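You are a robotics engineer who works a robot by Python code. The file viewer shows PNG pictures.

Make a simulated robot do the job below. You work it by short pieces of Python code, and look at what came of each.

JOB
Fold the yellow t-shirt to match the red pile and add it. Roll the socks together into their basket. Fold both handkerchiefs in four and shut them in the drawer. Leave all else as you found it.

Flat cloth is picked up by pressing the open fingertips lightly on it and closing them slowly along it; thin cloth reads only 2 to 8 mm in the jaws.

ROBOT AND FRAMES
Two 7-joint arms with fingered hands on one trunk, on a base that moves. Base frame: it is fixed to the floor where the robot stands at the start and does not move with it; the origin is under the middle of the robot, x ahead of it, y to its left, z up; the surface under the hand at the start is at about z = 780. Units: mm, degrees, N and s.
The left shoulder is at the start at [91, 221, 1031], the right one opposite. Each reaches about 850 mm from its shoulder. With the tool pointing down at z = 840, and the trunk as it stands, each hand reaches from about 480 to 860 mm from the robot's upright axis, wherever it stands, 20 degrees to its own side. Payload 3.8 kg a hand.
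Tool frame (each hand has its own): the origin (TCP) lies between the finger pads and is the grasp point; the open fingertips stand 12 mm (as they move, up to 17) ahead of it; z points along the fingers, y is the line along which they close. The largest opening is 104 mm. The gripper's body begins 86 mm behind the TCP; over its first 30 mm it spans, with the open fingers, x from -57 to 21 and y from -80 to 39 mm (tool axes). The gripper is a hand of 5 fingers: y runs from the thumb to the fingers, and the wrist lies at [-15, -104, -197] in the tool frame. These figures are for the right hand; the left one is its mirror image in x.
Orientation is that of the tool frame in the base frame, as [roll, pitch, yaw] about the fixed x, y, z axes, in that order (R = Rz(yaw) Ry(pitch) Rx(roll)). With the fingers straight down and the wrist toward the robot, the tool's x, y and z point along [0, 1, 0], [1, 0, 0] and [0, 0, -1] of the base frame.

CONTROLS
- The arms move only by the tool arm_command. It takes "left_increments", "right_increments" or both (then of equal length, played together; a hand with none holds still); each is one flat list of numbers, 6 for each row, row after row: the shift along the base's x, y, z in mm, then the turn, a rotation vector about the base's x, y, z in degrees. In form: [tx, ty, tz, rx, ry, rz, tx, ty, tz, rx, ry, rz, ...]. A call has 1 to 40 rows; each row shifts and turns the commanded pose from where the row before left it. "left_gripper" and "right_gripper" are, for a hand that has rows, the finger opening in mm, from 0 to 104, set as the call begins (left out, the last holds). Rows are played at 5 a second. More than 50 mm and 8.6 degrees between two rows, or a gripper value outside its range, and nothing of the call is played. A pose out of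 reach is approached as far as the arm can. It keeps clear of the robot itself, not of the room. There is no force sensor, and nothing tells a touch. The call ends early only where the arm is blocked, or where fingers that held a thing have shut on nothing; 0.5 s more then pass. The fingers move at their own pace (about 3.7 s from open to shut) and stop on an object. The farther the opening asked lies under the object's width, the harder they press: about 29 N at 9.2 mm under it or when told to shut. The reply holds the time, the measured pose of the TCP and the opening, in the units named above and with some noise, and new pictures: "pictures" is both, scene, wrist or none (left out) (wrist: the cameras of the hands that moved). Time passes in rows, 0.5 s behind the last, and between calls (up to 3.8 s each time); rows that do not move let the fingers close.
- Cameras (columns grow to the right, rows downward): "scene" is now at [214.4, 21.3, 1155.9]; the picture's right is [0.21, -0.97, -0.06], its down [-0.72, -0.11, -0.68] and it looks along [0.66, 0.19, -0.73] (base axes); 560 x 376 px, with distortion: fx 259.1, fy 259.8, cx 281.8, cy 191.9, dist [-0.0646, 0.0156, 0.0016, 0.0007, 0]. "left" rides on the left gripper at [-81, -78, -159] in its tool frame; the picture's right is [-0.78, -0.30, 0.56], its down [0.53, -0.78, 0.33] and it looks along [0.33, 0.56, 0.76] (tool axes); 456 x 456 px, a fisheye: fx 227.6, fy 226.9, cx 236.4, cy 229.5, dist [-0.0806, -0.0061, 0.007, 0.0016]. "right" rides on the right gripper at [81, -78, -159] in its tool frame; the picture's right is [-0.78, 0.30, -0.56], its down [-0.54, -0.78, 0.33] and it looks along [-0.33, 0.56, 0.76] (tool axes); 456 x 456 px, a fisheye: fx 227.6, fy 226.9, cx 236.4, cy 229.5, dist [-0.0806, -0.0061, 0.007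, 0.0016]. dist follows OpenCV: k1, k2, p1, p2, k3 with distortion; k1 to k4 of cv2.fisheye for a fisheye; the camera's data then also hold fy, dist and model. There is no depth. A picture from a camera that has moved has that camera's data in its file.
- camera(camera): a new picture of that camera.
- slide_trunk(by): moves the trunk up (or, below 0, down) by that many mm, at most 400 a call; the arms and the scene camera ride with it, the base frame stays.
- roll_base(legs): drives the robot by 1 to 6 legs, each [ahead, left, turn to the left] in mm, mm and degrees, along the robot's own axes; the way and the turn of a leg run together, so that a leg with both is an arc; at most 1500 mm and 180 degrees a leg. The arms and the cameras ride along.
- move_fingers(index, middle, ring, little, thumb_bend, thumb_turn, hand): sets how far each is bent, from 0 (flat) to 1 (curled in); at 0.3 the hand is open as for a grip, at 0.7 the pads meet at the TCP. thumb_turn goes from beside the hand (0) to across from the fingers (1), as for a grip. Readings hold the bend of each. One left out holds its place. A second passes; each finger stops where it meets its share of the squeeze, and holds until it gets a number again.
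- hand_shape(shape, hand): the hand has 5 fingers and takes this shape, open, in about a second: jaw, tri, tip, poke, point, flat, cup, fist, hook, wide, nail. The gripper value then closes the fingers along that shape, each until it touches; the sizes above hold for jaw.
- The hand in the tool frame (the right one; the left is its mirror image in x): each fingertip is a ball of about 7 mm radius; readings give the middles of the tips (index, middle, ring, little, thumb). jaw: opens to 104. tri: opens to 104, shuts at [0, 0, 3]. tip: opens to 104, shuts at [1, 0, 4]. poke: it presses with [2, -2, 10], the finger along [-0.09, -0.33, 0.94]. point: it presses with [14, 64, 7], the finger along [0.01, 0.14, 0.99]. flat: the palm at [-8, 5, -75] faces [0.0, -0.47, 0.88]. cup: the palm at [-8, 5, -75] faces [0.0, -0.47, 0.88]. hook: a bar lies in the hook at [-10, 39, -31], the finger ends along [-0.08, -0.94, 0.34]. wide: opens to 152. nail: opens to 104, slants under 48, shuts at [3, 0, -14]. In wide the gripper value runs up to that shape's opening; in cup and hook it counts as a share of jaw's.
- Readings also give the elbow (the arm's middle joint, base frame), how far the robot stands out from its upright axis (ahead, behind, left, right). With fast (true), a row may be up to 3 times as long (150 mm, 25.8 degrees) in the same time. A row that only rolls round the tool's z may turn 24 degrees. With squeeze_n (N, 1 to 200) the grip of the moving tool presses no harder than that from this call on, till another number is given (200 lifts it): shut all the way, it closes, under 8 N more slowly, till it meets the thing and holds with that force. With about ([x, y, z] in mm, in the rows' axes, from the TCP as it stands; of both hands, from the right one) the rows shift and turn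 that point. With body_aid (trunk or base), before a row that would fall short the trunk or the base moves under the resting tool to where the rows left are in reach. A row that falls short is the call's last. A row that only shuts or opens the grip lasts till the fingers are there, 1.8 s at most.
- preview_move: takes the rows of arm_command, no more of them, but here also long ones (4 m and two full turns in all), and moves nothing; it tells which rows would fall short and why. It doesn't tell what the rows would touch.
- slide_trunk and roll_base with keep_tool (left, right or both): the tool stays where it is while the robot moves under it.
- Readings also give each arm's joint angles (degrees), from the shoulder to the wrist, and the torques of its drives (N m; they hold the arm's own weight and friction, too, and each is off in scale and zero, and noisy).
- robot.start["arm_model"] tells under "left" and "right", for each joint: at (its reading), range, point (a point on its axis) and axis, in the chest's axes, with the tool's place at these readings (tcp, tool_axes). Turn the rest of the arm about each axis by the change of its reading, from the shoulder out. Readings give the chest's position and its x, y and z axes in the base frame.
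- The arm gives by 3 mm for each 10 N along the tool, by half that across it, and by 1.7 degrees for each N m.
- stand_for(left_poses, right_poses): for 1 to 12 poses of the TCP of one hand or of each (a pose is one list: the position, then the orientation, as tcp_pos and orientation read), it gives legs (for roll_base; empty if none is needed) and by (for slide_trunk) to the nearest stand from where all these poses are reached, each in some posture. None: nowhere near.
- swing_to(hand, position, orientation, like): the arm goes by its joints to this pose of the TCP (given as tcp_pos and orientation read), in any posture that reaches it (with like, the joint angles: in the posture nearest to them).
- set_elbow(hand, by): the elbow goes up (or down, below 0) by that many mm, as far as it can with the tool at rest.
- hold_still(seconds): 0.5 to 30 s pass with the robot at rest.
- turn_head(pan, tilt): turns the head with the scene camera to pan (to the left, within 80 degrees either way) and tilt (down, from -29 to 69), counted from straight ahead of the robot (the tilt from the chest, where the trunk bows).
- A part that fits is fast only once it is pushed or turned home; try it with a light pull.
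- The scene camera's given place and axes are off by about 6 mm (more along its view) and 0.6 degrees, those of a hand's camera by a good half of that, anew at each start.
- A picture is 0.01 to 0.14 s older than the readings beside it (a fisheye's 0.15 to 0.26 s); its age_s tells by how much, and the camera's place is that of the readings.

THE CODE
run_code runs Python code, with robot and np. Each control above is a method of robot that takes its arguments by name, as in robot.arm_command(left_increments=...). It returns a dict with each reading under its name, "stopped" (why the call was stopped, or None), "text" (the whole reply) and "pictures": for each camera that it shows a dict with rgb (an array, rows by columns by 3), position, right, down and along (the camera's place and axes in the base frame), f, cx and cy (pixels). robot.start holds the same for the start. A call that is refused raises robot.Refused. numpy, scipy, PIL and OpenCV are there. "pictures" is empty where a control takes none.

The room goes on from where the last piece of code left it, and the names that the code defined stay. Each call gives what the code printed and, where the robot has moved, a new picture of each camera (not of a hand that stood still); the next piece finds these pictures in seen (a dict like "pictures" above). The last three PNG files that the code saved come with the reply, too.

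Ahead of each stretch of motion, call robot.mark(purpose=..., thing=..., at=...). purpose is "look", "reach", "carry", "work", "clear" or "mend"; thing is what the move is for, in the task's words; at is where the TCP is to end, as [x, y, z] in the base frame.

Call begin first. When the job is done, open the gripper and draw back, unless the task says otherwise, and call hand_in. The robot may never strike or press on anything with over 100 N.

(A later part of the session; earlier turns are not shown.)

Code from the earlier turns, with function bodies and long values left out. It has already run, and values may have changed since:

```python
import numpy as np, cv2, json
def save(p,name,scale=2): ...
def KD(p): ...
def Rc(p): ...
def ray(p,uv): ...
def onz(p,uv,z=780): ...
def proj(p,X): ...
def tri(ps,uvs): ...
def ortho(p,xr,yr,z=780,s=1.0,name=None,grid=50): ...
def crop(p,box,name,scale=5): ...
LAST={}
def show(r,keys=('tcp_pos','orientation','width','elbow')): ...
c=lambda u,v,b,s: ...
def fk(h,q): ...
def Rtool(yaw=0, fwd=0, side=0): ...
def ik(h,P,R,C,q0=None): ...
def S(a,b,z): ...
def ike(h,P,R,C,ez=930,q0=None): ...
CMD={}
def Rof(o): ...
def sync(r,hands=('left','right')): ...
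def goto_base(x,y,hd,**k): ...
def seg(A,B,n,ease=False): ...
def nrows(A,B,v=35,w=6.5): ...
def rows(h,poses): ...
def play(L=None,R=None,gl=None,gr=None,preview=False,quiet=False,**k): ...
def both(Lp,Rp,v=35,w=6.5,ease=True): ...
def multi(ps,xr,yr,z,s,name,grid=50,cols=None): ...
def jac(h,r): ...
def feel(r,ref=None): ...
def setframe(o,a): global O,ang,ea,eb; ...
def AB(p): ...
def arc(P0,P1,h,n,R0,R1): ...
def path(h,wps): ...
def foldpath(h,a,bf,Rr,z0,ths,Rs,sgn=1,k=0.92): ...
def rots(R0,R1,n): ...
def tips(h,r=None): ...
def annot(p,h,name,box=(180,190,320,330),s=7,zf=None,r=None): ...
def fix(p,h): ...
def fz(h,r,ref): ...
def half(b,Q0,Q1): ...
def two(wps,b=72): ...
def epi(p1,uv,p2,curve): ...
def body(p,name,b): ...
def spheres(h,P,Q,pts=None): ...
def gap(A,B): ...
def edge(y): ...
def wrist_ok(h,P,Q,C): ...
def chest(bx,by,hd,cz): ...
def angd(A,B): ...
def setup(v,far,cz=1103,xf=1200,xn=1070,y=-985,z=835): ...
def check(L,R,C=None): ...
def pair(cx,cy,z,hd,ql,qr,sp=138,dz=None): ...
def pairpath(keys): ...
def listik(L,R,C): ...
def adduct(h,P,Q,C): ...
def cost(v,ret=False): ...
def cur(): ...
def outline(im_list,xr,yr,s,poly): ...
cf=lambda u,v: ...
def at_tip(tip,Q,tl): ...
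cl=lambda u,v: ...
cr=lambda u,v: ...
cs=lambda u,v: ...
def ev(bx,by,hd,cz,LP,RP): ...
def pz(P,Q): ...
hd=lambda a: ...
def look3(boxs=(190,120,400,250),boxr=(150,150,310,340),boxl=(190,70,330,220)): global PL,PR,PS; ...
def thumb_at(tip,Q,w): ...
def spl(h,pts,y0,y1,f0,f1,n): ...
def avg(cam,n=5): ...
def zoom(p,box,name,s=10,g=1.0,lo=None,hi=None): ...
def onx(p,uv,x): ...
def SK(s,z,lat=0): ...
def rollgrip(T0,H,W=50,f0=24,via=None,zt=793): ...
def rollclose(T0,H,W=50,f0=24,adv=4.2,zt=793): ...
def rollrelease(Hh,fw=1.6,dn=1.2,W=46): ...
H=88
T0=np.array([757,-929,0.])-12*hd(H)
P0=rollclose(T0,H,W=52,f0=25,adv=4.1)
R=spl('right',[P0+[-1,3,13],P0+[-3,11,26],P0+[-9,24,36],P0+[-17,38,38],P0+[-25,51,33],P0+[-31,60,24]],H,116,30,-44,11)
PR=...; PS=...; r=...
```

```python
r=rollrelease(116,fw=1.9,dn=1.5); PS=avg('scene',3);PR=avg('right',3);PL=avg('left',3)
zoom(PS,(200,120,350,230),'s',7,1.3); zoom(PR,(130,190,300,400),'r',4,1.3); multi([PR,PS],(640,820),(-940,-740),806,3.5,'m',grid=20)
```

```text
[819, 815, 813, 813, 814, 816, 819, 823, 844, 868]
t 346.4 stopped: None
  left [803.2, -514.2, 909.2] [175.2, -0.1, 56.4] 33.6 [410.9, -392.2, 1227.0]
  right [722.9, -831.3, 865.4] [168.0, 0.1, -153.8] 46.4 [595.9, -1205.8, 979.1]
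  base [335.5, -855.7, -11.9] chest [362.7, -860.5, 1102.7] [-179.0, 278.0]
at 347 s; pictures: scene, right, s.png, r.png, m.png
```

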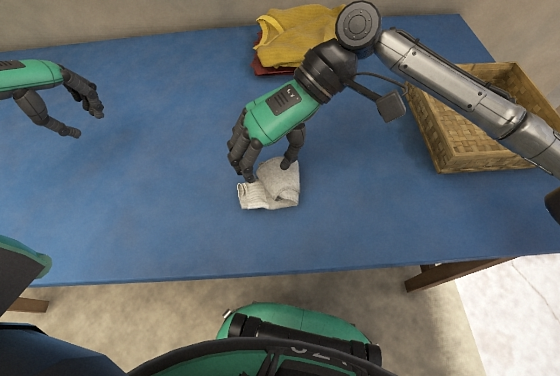

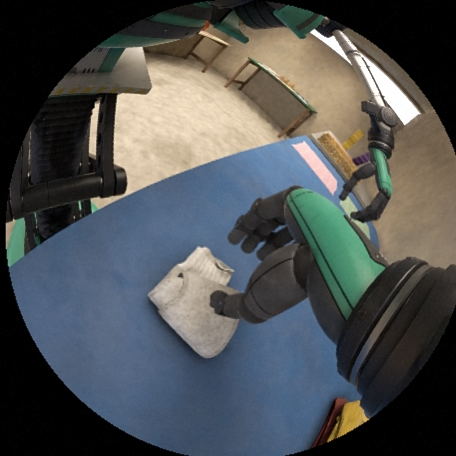

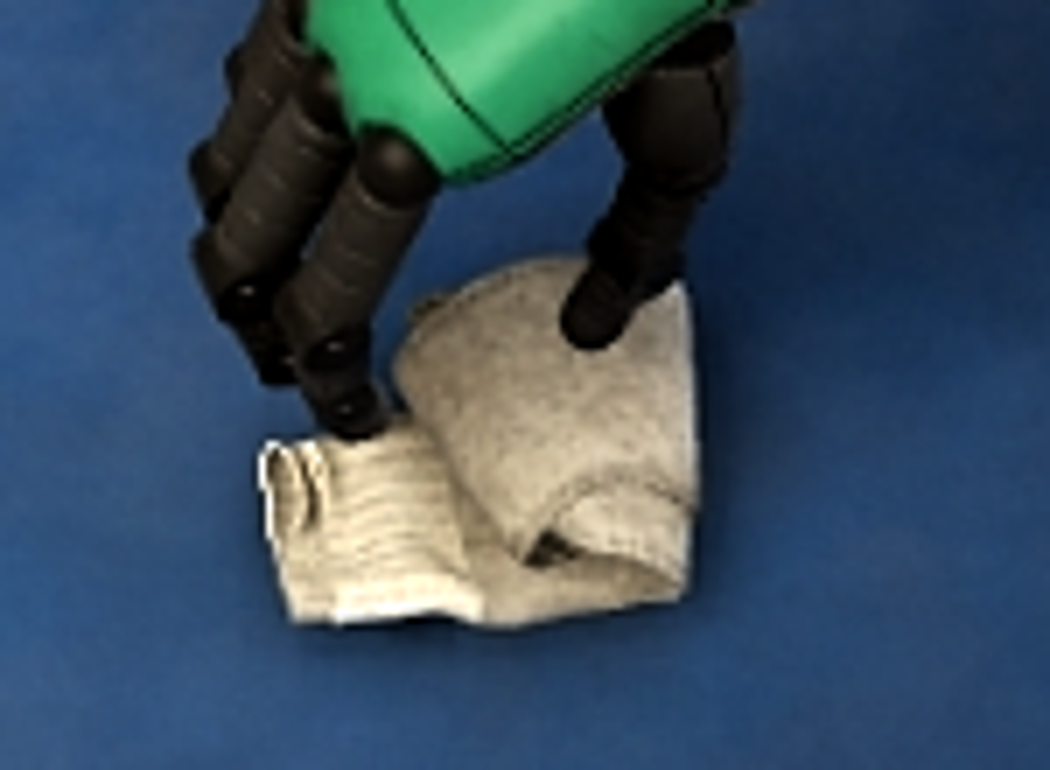

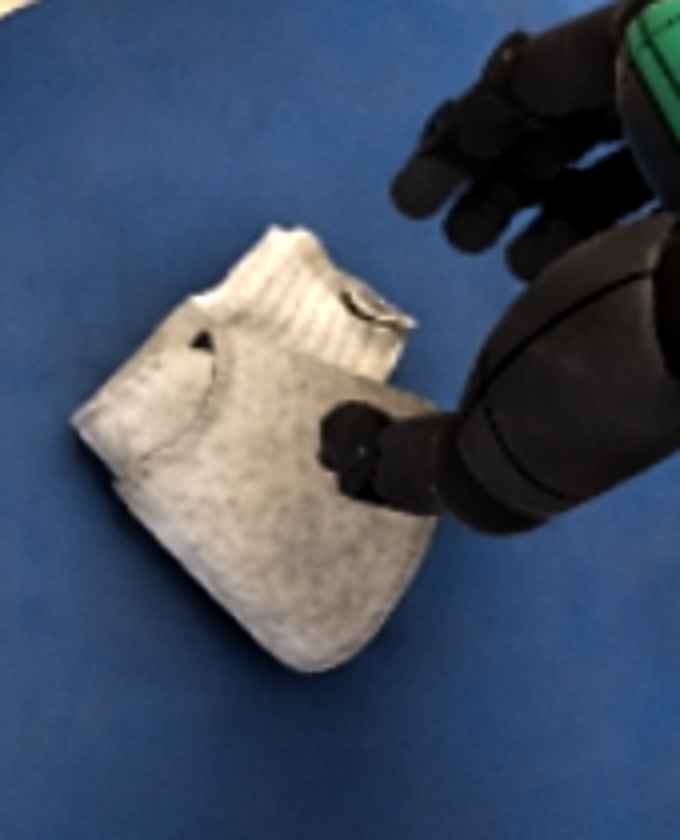

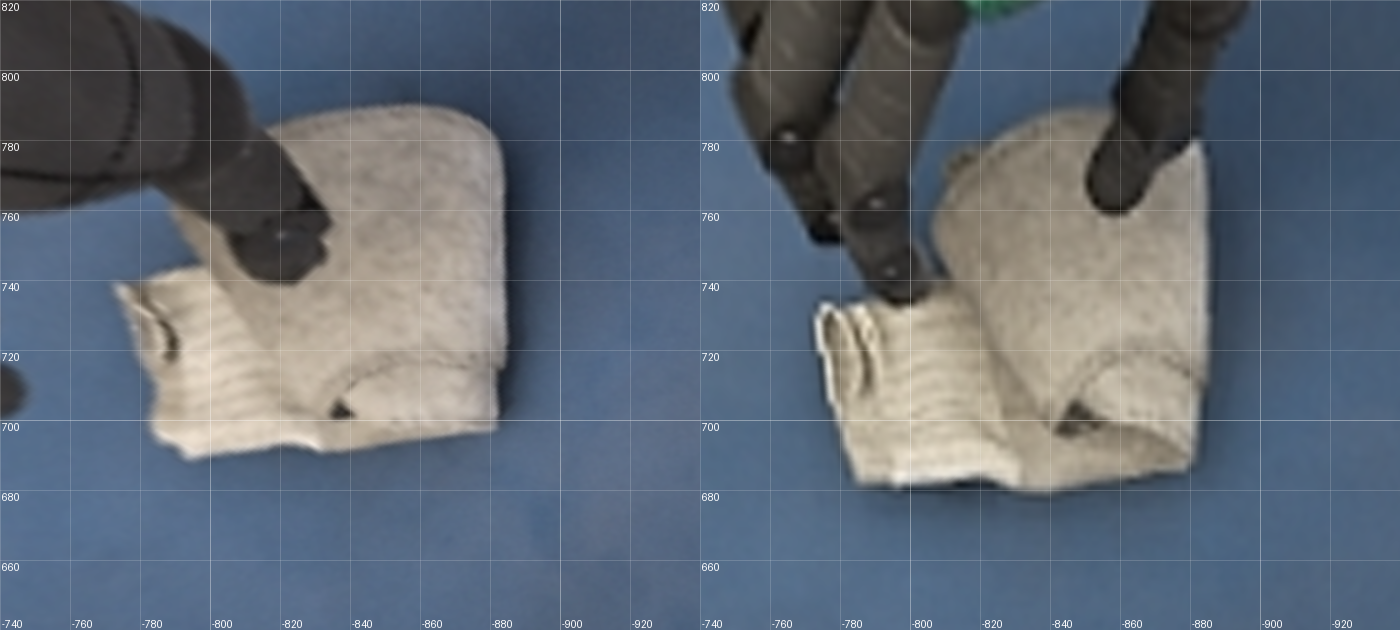

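```python
H=93; T0=np.array([736,-882,0.])-12*hd(H)
ev(335.5,-855.7,-11.9,1103,[],[([722,-790,828],Rtool(105,-44,0)),([720,-765,825],Rtool(105,0,0))])
rollgrip(T0,H,W=52,f0=25,via=4)
P0=rollclose(T0,H,W=52,f0=25,adv=4.2)
R=spl('right',[P0+[-1,3,13],P0+[-2,11,26],P0+[-5,24,36],P0+[-9,39,38],P0+[-13,53,33],P0+[-16,63,24]],H,104,30,-44,10)
r=play(None,R,preview=True)
if 'every row' in r['text']:
    r=play(None,R); PS=avg('scene',2);PR=avg('right',2)
    zoom(PS,(180,120,330,230),'s',7,1); zoom(PR,(150,150,320,340),'r',5,1)
```

```text
--- 335.5 -855.7 -11.9 1103
r [722, -790, 828] [ 95. -14. -93.  80.  81. -94. -23.] e 0 w 101 ad 19 el [  645. -1046.  1061.]
r [720, -765, 825] [ 77.   8. -77.  93.  88. -70. -39.] e 0 w 147 ad -4 el [  617. -1155.   980.]
[[ 728. -836.  820.]
 [ 745. -835.  820.]
 [ 762. -835.  824.]
 [ 777. -837.  836.]
 [ 738. -896.  793.]]
left cmd [ 802.8 -514.   909.1] err [-0.1  0.1  0.1] w 33.6 tipz [  3.8   3.9   0.3 -12.7   3. ] tau [1.36, 6.26, 6.58, -2.56, 0.19, 0.43, 0.06] F~[ 0.1  0.2 -0.4]
right cmd [ 734.5 -853.2  804.3] err [ 0.9 -0.1  2.6] w 2.6 tipz [  4.5   4.9   0.1 -12.1   2.7] tau [8.84, 1.31, 4.21, 3.62, 0.02, 0.22, -0.13] F~[ 0.4 -0.6  4.1]
[[ 732. -844.  807.]
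 [ 746. -843.  807.]
 [ 762. -851.  808.]
 [ 779. -854.  819.]
 [ 737. -864.  798.]]
every row is in reach
right fingertips at the last pose, as now bent (base frame): [[713.0, -789.0, 820.0], [730.0, -785.0, 821.0], [746.0, -782.0, 827.0], [758.0, -769.0, 835.0], [722.0, -801.0, 836.0]]
t 353.6 stopped: None
  left [803.0, -513.1, 908.9] [175.2, -0.1, 56.4] 33.6 [411.0, -392.1, 1228.0]
  right [719.3, -789.6, 828.5] [-136.1, -0.1, -166.2] 0.0 [644.0, -1047.0, 1065.0]
  base [335.5, -855.7, -11.9] chest [362.1, -859.0, 1103.4] [-179.0, 278.0]
at 354 s; pictures: scene, right, s.png, r.png
```

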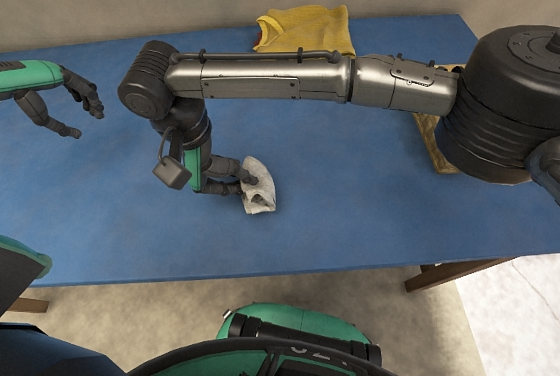

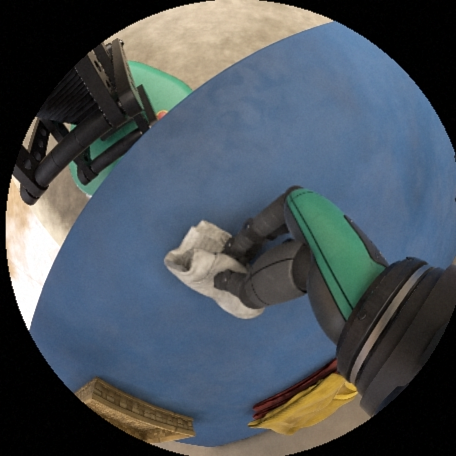

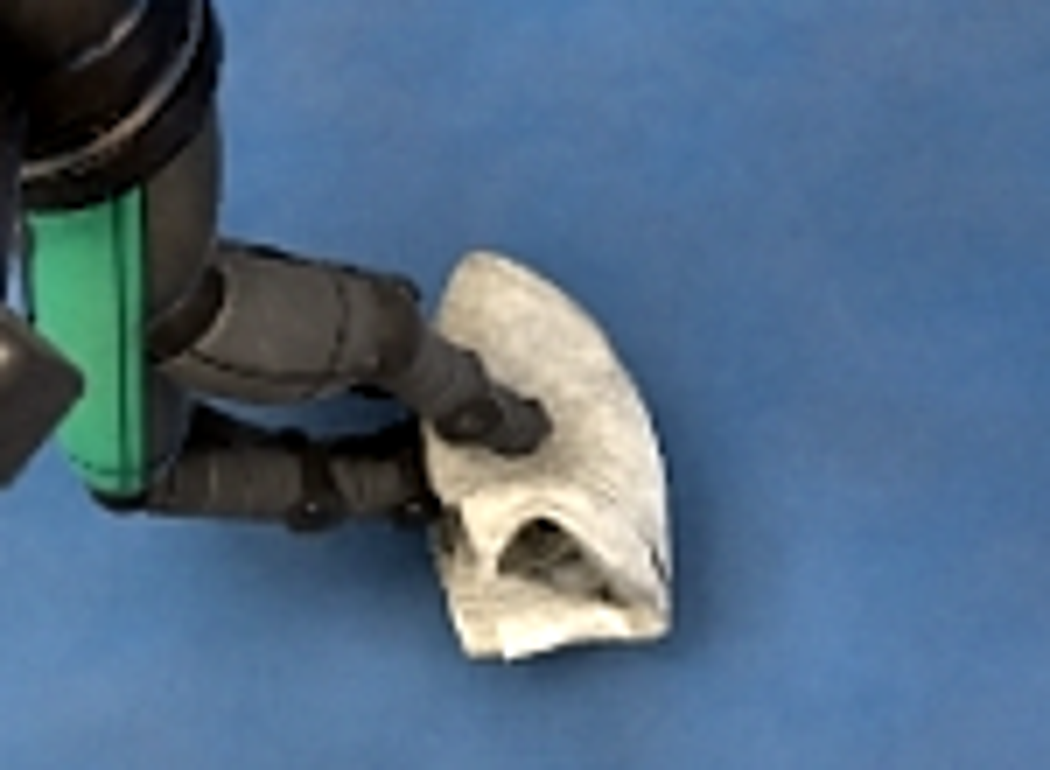

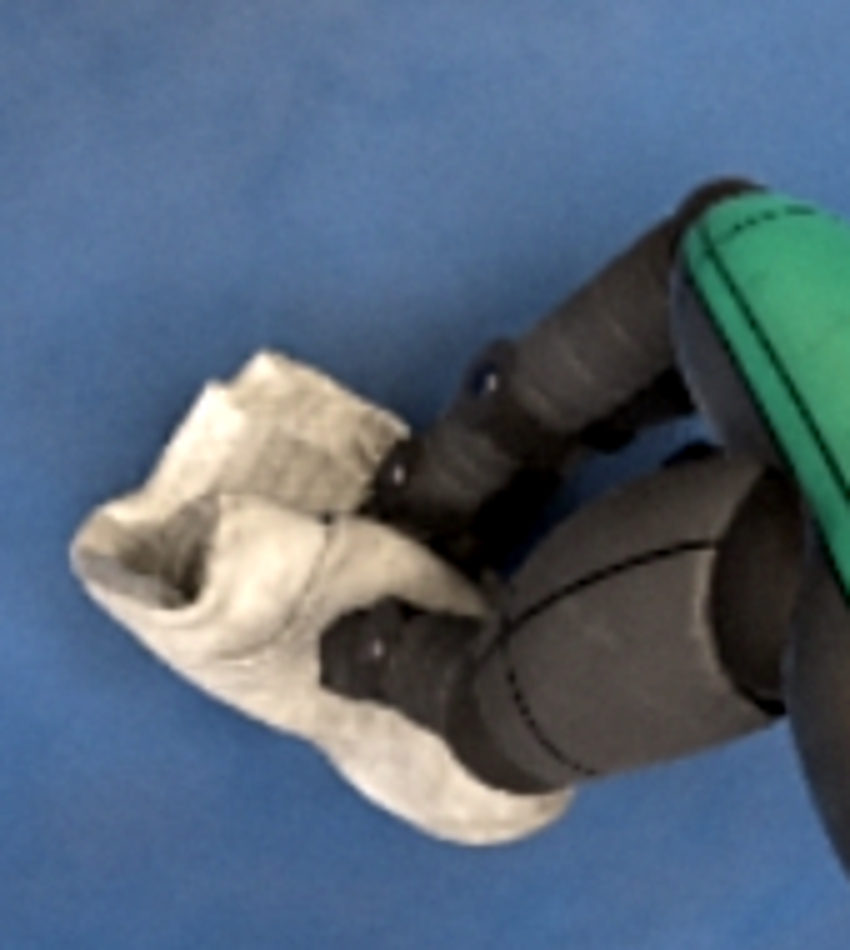

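```python
r=rollrelease(104,fw=1.9,dn=1.6,W=60); PS=avg('scene',3);PR=avg('right',3);PL=avg('left',3)
zoom(PS,(180,120,330,230),'s',7,1.3); zoom(PR,(130,220,300,400),'r',5,1.3); multi([PR,PS],(640,820),(-900,-700),808,3.5,'m',grid=20)
```

```text
[819, 816, 813, 813, 814, 815, 818, 822, 845, 871]
t 356.4 stopped: None
  left [803.1, -513.9, 909.1] [175.2, -0.1, 56.4] 33.6 [411.1, -392.0, 1227.0]
  right [713.3, -773.1, 868.2] [168.1, 0.3, -165.9] 60.0 [601.2, -1188.0, 973.0]
  base [335.5, -855.7, -11.9] chest [362.6, -859.5, 1102.7] [-179.0, 278.0]
at 356 s; pictures: scene, right, s.png, r.png, m.png
```

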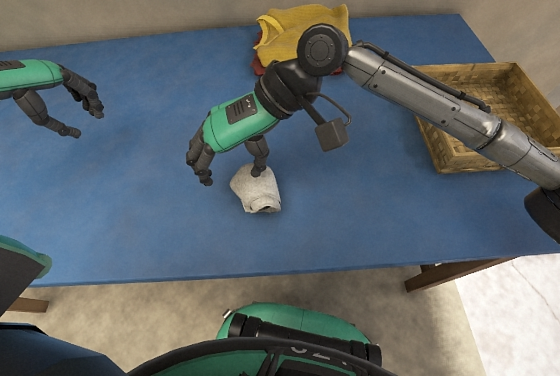

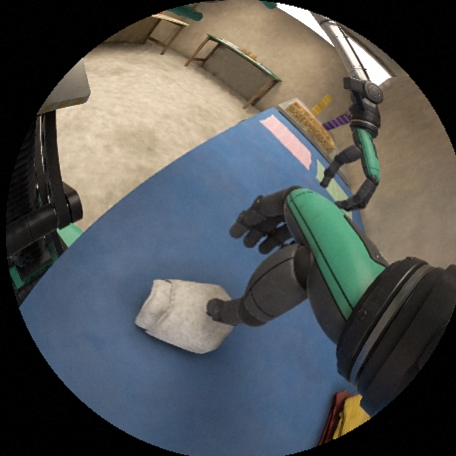

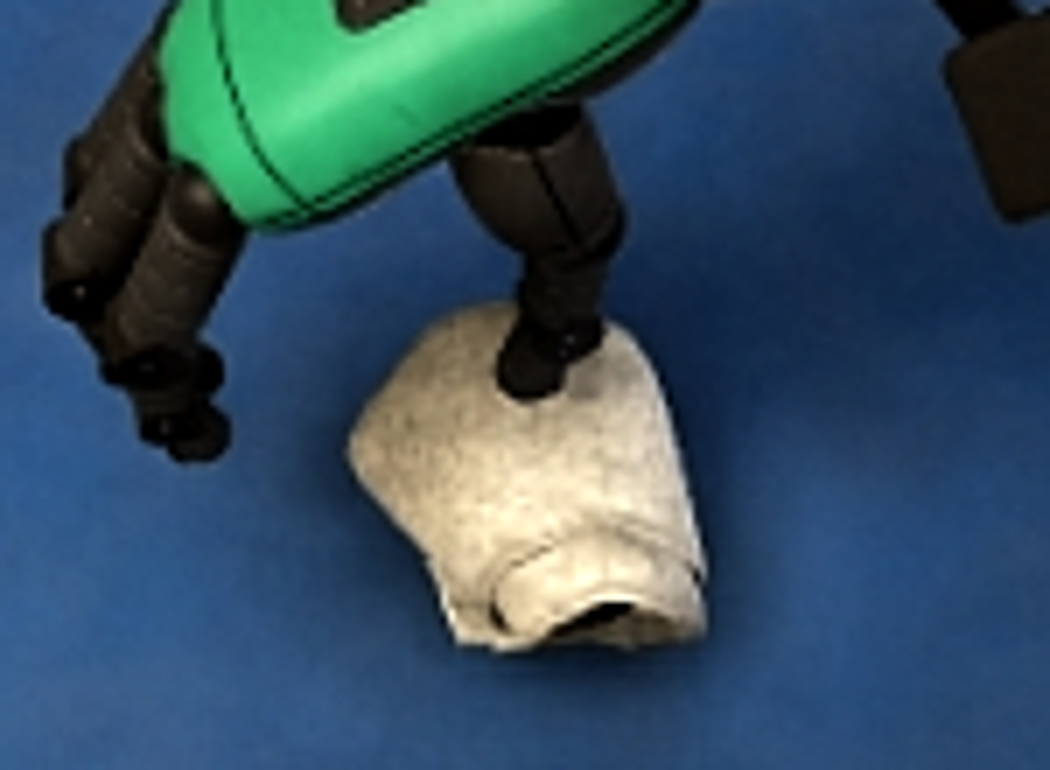

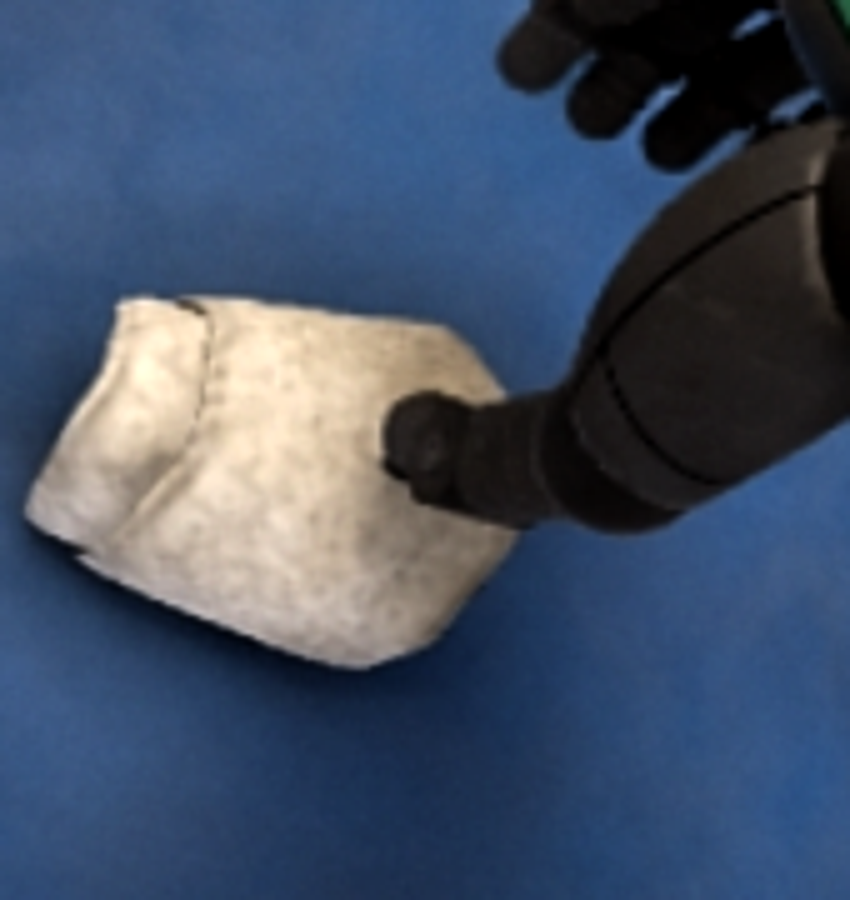

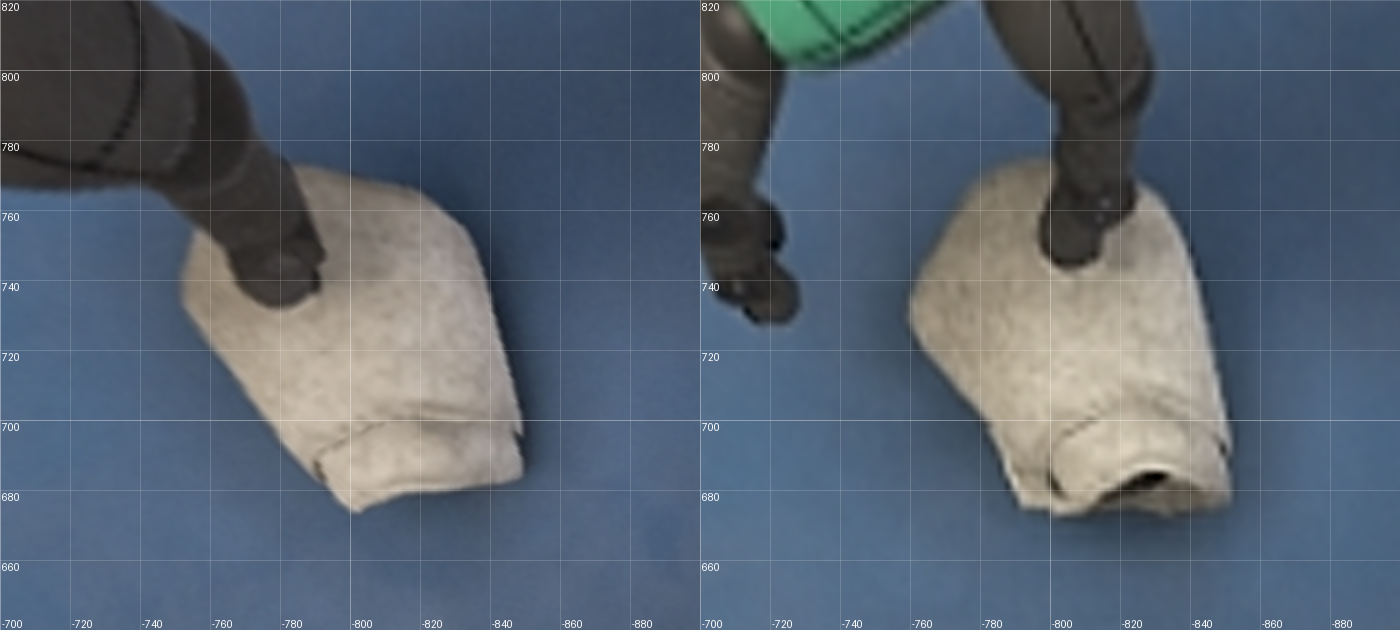

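```python
robot.mark(purpose='reach',thing='socks',at=[712,-812,805])
H=110; T0=np.array([719,-843,0.])-12*hd(H)
rollgrip(T0,H,W=56,f0=27,via=3)
P0=rollclose(T0,H,W=56,f0=27,adv=4.9)
robot.mark(purpose='carry',thing='socks',at=[905,-1230,812])
R=spl('right',[P0+[0,0,15],P0+[1,-3,35],P0+[4,-12,58]],H,H-4,32,32,3)
r=play(None,R); PS=avg('scene',2);PR=avg('right',2);PL=avg('left',2)
zoom(PS,(190,110,340,230),'s',7,1); zoom(PR,(140,170,320,350),'r',5,1); zoom(PL,(360,90,456,200),'l',8,1)
```

```text
[[ 697. -799.  823.]
 [ 713. -793.  825.]
 [ 729. -788.  828.]
 [ 746. -785.  841.]
 [ 725. -857.  793.]]
left cmd [ 802.8 -514.   909.1] err [-0.1  0.   0.3] w 33.6 tipz [  3.8   3.9   0.3 -12.7   3. ] tau [1.57, 5.97, 6.24, -2.01, 0.23, 0.48, 0.03] F~[ 0.   0.5 -0.1]
right cmd [ 707.1 -810.2  804.5] err [0.6 0.4 2.9] w 0.0 tipz [  4.4   4.8   1.3 -12.    2.7] tau [9.66, 0.28, 3.62, 3.49, -0.05, 0.1, -0.11] F~[ 0.6 -0.3  5. ]
[[ 700. -805.  807.]
 [ 715. -798.  807.]
 [ 734. -798.  808.]
 [ 751. -799.  819.]
 [ 712. -821.  797.]]
t 362.2 stopped: None
  left [803.1, -514.0, 909.3] [175.2, -0.1, 56.4] 33.6 [410.9, -391.9, 1228.0]
  right [711.8, -822.0, 862.9] [148.1, 0.3, -163.7] 0.0 [544.9, -1229.0, 925.0]
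  base [335.5, -855.7, -11.9] chest [362.3, -860.0, 1103.1] [-179.0, 278.0]
at 363 s; pictures: scene, right, s.png, r.png, l.png
```

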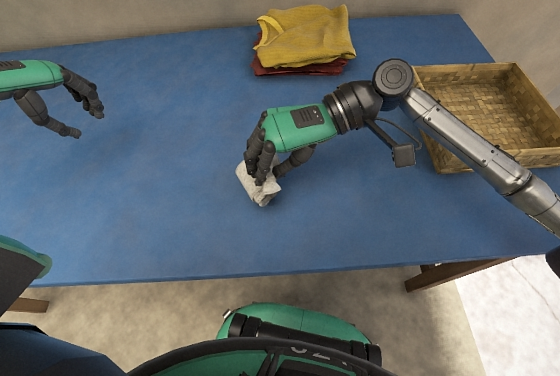

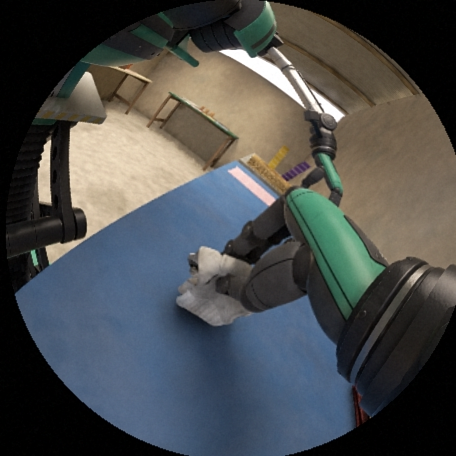

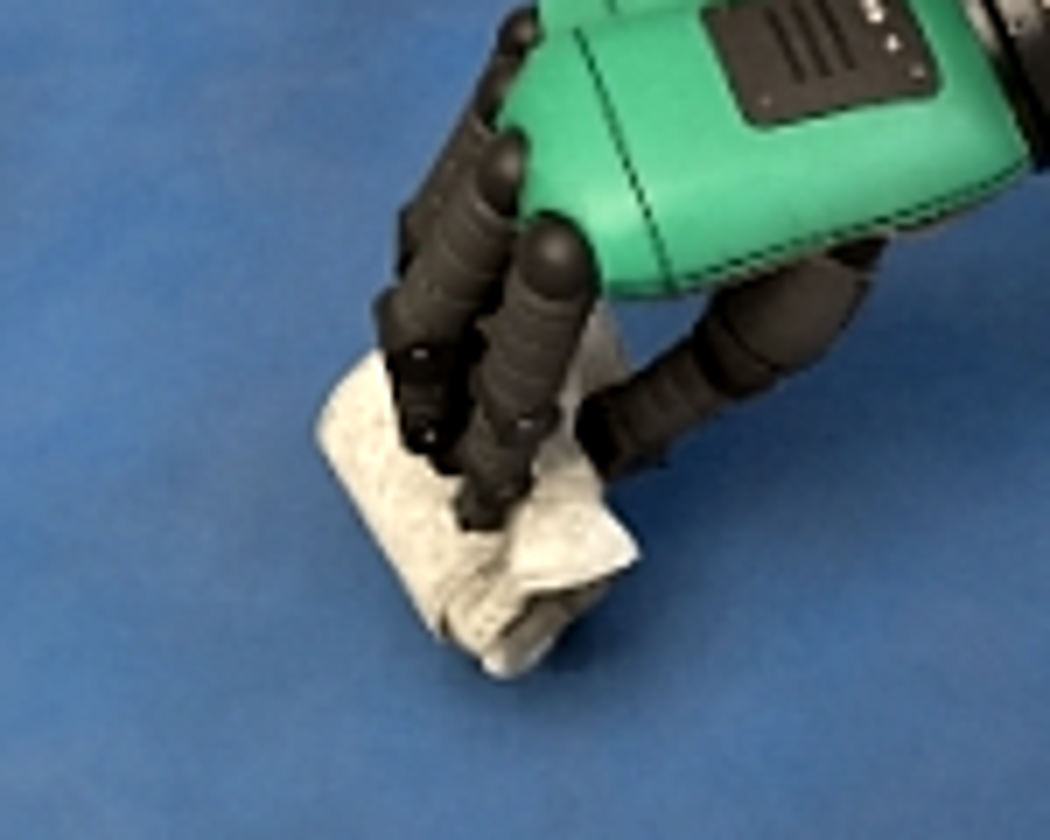

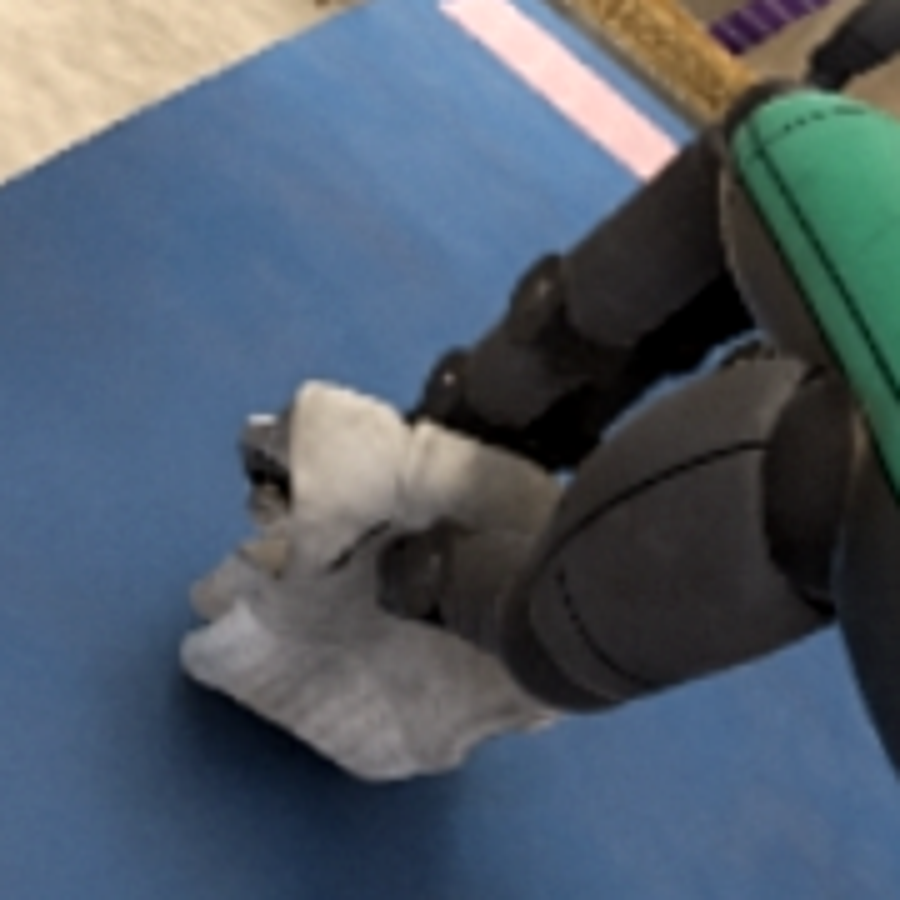

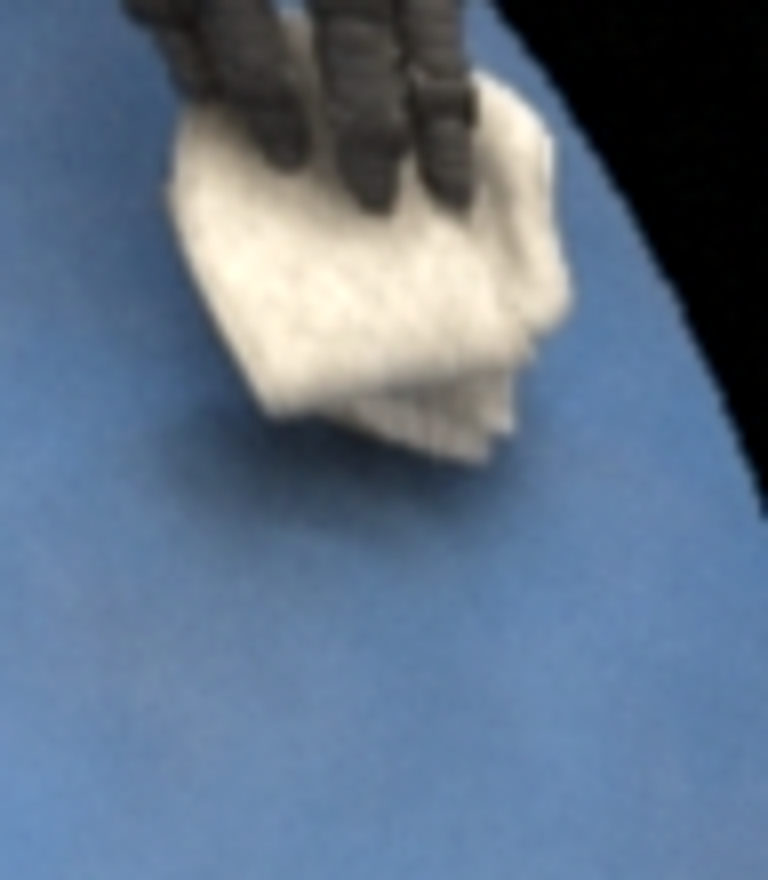

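```python
R=spl('right',[(728,-870,915),(790,-1010,950),(865,-1160,950),(905,-1215,915),(915,-1224,862)],106,45,32,22,15)
r=play(None,R,preview=True)
C=(np.array(LAST['chest position']),np.array(LAST['chest axes']).T); q=LAST['right_joint angles']
for P,Q in R[::2]:
    q,e,pts=ik('right',P,Q,C,q); print(P.round(),round(e),pts[3].round(),pts[5].round())
if 'every row' in r['text']:
    r=play(None,R); PS=avg('scene',2);PR=avg('right',2)
    zoom(PS,(390,30,560,190),'s',6,1); zoom(PR,(100,130,340,400),'r',3,1)
```

```text
every row is in reach
right fingertips at the last pose, as now bent (base frame): [[915.0, -1214.0, 860.0], [929.0, -1225.0, 858.0], [935.0, -1243.0, 863.0], [943.0, -1256.0, 874.0], [907.0, -1234.0, 854.0]]
[ 718. -844.  890.] 0 [  538. -1250.   937.] [  773. -1029.  1004.]
[ 739. -896.  930.] 0 [  521. -1285.   960.] [  766. -1083.  1048.]
[ 767. -959.  945.] 0 [  498. -1312.   977.] [  768. -1146.  1068.]
[  797. -1026.   951.] 0 [  479. -1329.   991.] [  772. -1208.  1079.]
[  826. -1089.   956.] 0 [  467. -1339.  1003.] [  776. -1263.  1088.]
[  860. -1151.   952.] 0 [  469. -1341.  1010.] [  787. -1314.  1087.]
[  899. -1207.   926.] 0 [  483. -1334.  1009.] [  806. -1355.  1066.]
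[  915. -1224.   862.] 0 [  477. -1330.   991.] [  805. -1355.  1006.]
t 366.0 stopped: None
  left [803.1, -514.0, 909.5] [175.2, -0.2, 56.4] 33.6 [410.9, -391.9, 1228.0]
  right [915.1, -1223.8, 862.5] [157.8, 0.1, 135.3] 0.0 [477.1, -1330.0, 993.1]
  base [335.5, -855.7, -11.9] chest [362.3, -860.2, 1103.5] [-179.0, 278.0]
at 366 s; pictures: scene, right, s.png, r.png
```

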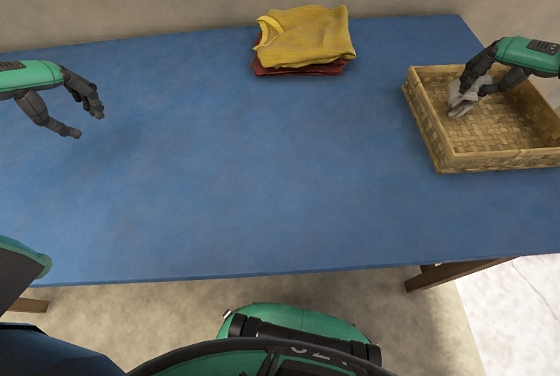

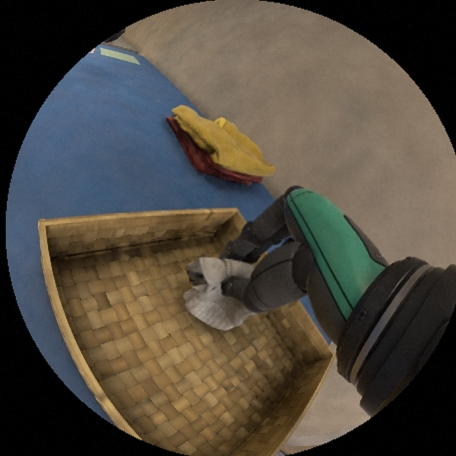

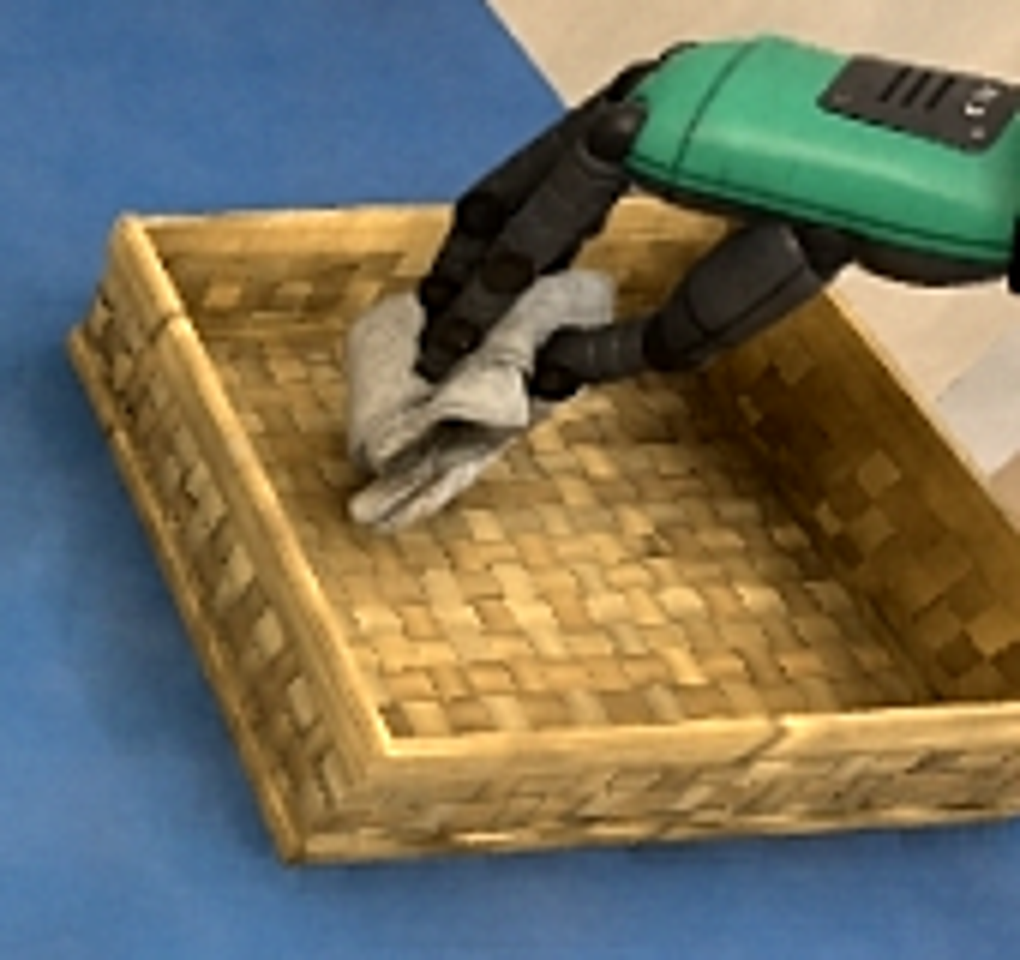

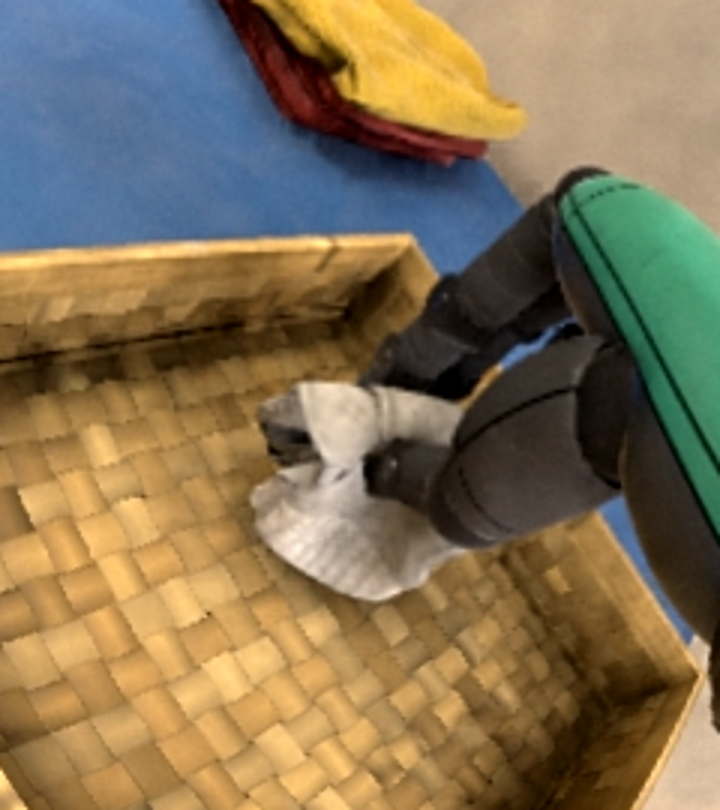

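```python
ref=dict(LAST)
print(tri([PR,PS],[c(262,520,(100,130),3),c(390,530,(390,30),6)]))
R=spl('right',[(909,-1230,851),(896,-1243,834),(884,-1255,820),(880,-1259,813)],45,45,22,24,6)
r=play(None,R); feel(r,ref); PS=avg('scene',2);PR=avg('right',2)
zoom(PS,(420,50,560,180),'s',7,1); zoom(PR,(130,170,320,360),'r',4,1)
```

```text
(array([  899.83594875, -1227.70997215,   792.49205846]), [5.9, 5.9])
t 367.9 stopped: None
  left [802.6, -513.0, 909.0] [175.2, -0.1, 56.4] 33.6 [410.9, -391.9, 1228.0]
  right [881.0, -1257.8, 817.2] [155.5, 0.4, 135.3] 0.0 [443.9, -1337.0, 976.1]
  base [335.5, -855.6, -11.9] chest [361.6, -859.2, 1103.5] [-179.0, 278.0]
left cmd [ 802.8 -514.   909.1] err [-0.2  1.  -0.1] w 33.6 tipz [  3.8   3.9   0.3 -12.7   3. ] tau [1.02, 5.61, 6.47, -2.4, 0.16, 0.51, 0.07] F~[ 0.5  0.3 -0.5]
right cmd [  880. -1259.   813.] err [1.  1.2 4.2] w 0.0 tipz [  3.7   7.5   0.8 -12.2   3.5] tau [7.61, 8.96, 3.99, 1.69, -0.41, -0.1, -0.07] F~[5.3 2.9 5.1]
at 368 s; pictures: scene, right, s.png, r.png
```

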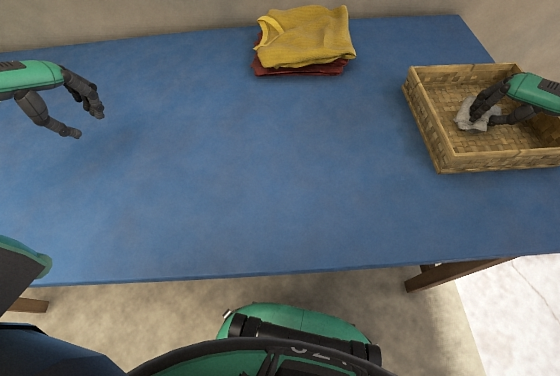

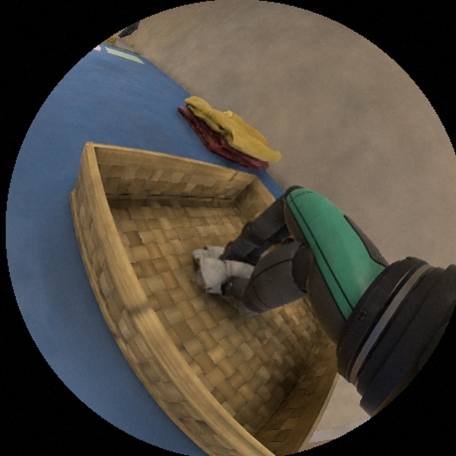

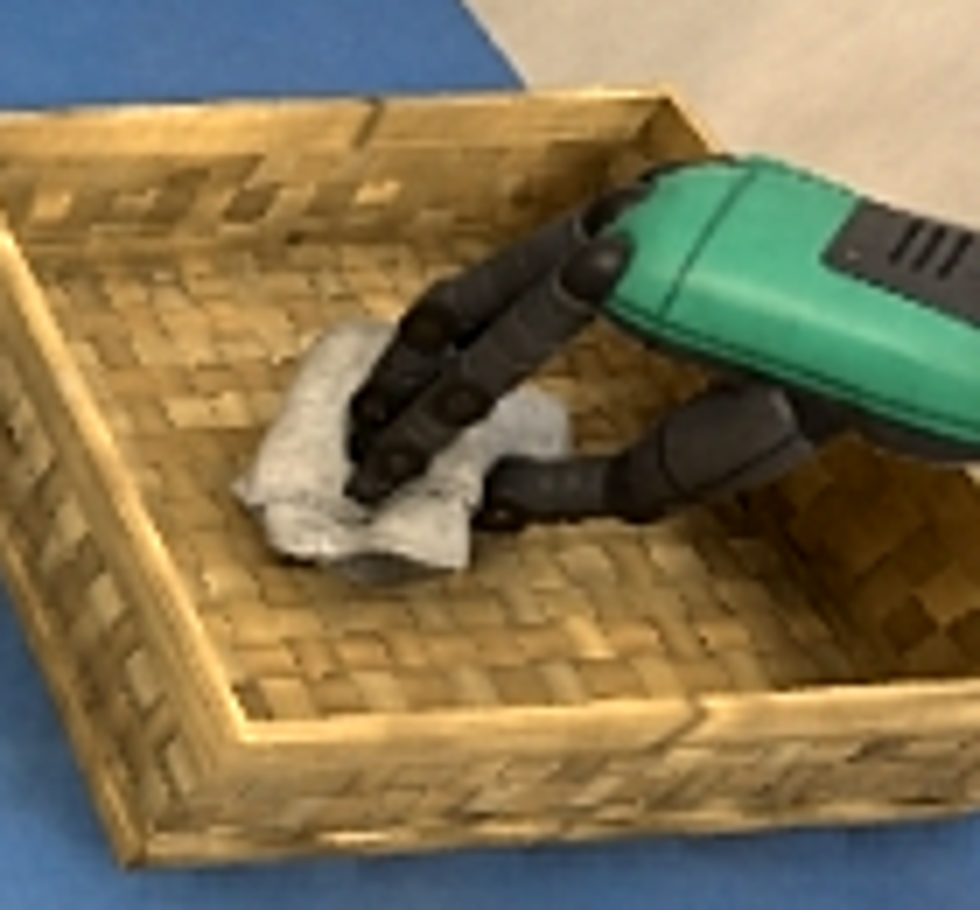

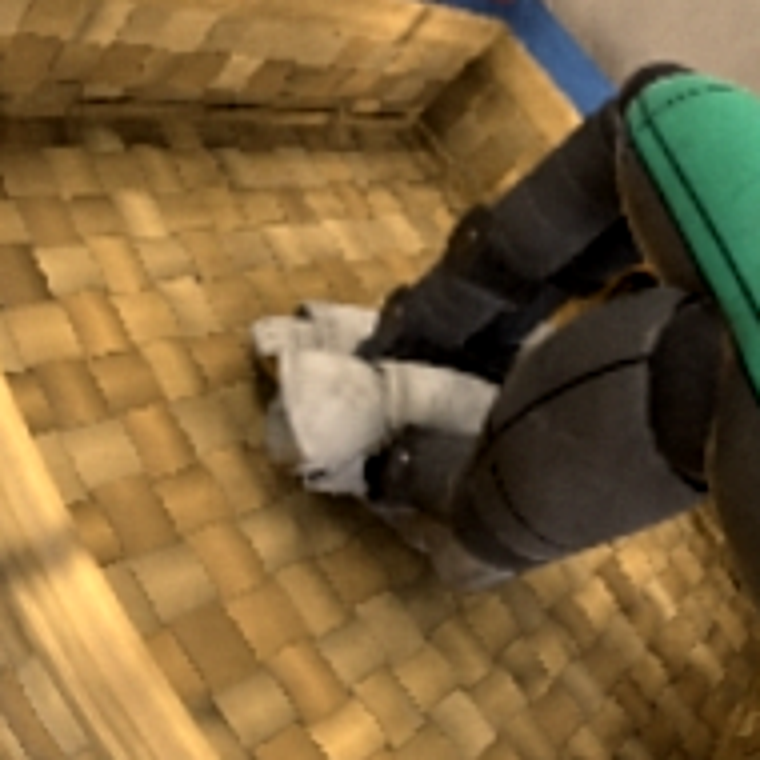

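```python
robot.mark(purpose='clear',thing='socks',at=[830,-1200,940])
th0=tips('right')[4].copy(); print(th0); d=hd(45); R=[]; W=62
for i in range(10):
    w=min(W,5.6*(i+1)); Q=Rtool(45,24-0.8*i,0); R.append((thumb_at(th0-3.6*(i+1)*d+[0,0,1+0.5*i],Q,w),Q))
Q=Rtool(45,12,0); R+=[(thumb_at(th0-40*d+[0,0,25],Q,W),Q)]; Q=Rtool(44,8,0); R+=[(thumb_at(th0-38*d+[0,0,60],Q,W),Q)]
CM=CMD['right']; CMD['right']=R[-1]; R+=spl('right',[(872,-1235,915),(845,-1175,935)],44,32,8,5,3); CMD['right']=CM
print([(p+q@[0,-80,-86]).round().tolist() for p,q in R[6:12]])
r=play(None,R,preview=True)
if 'every row' in r['text']:
    r=play(None,R,gr=W); PS=avg('scene',3);PR=avg('right',3)
    zoom(PS,(420,50,560,180),'s',7,1); zoom(PR,(130,230,380,456),'r',4,1)
```

```text
[  876.42691452 -1271.33163846   807.54797173]
[[803.0, -1345.0, 878.0], [803.0, -1345.0, 881.0], [803.0, -1345.0, 883.0], [803.0, -1345.0, 885.0], [806.0, -1341.0, 911.0], [811.0, -1335.0, 950.0]]
every row is in reach
right fingertips at the last pose, as now bent (base frame): [[844.0, -1167.0, 932.0], [858.0, -1180.0, 929.0], [861.0, -1198.0, 935.0], [868.0, -1211.0, 948.0], [835.0, -1188.0, 931.0]]
t 371.6 stopped: None
  left [802.9, -513.5, 909.0] [175.2, -0.1, 56.4] 33.6 [410.9, -391.9, 1228.0]
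  right [844.8, -1173.8, 935.5] [175.0, 0.2, 122.4] 62.3 [449.0, -1356.9, 1042.0]
  base [335.5, -855.7, -11.9] chest [362.0, -859.7, 1103.4] [-179.0, 278.0]
at 372 s; pictures: scene, right, s.png, r.png
```

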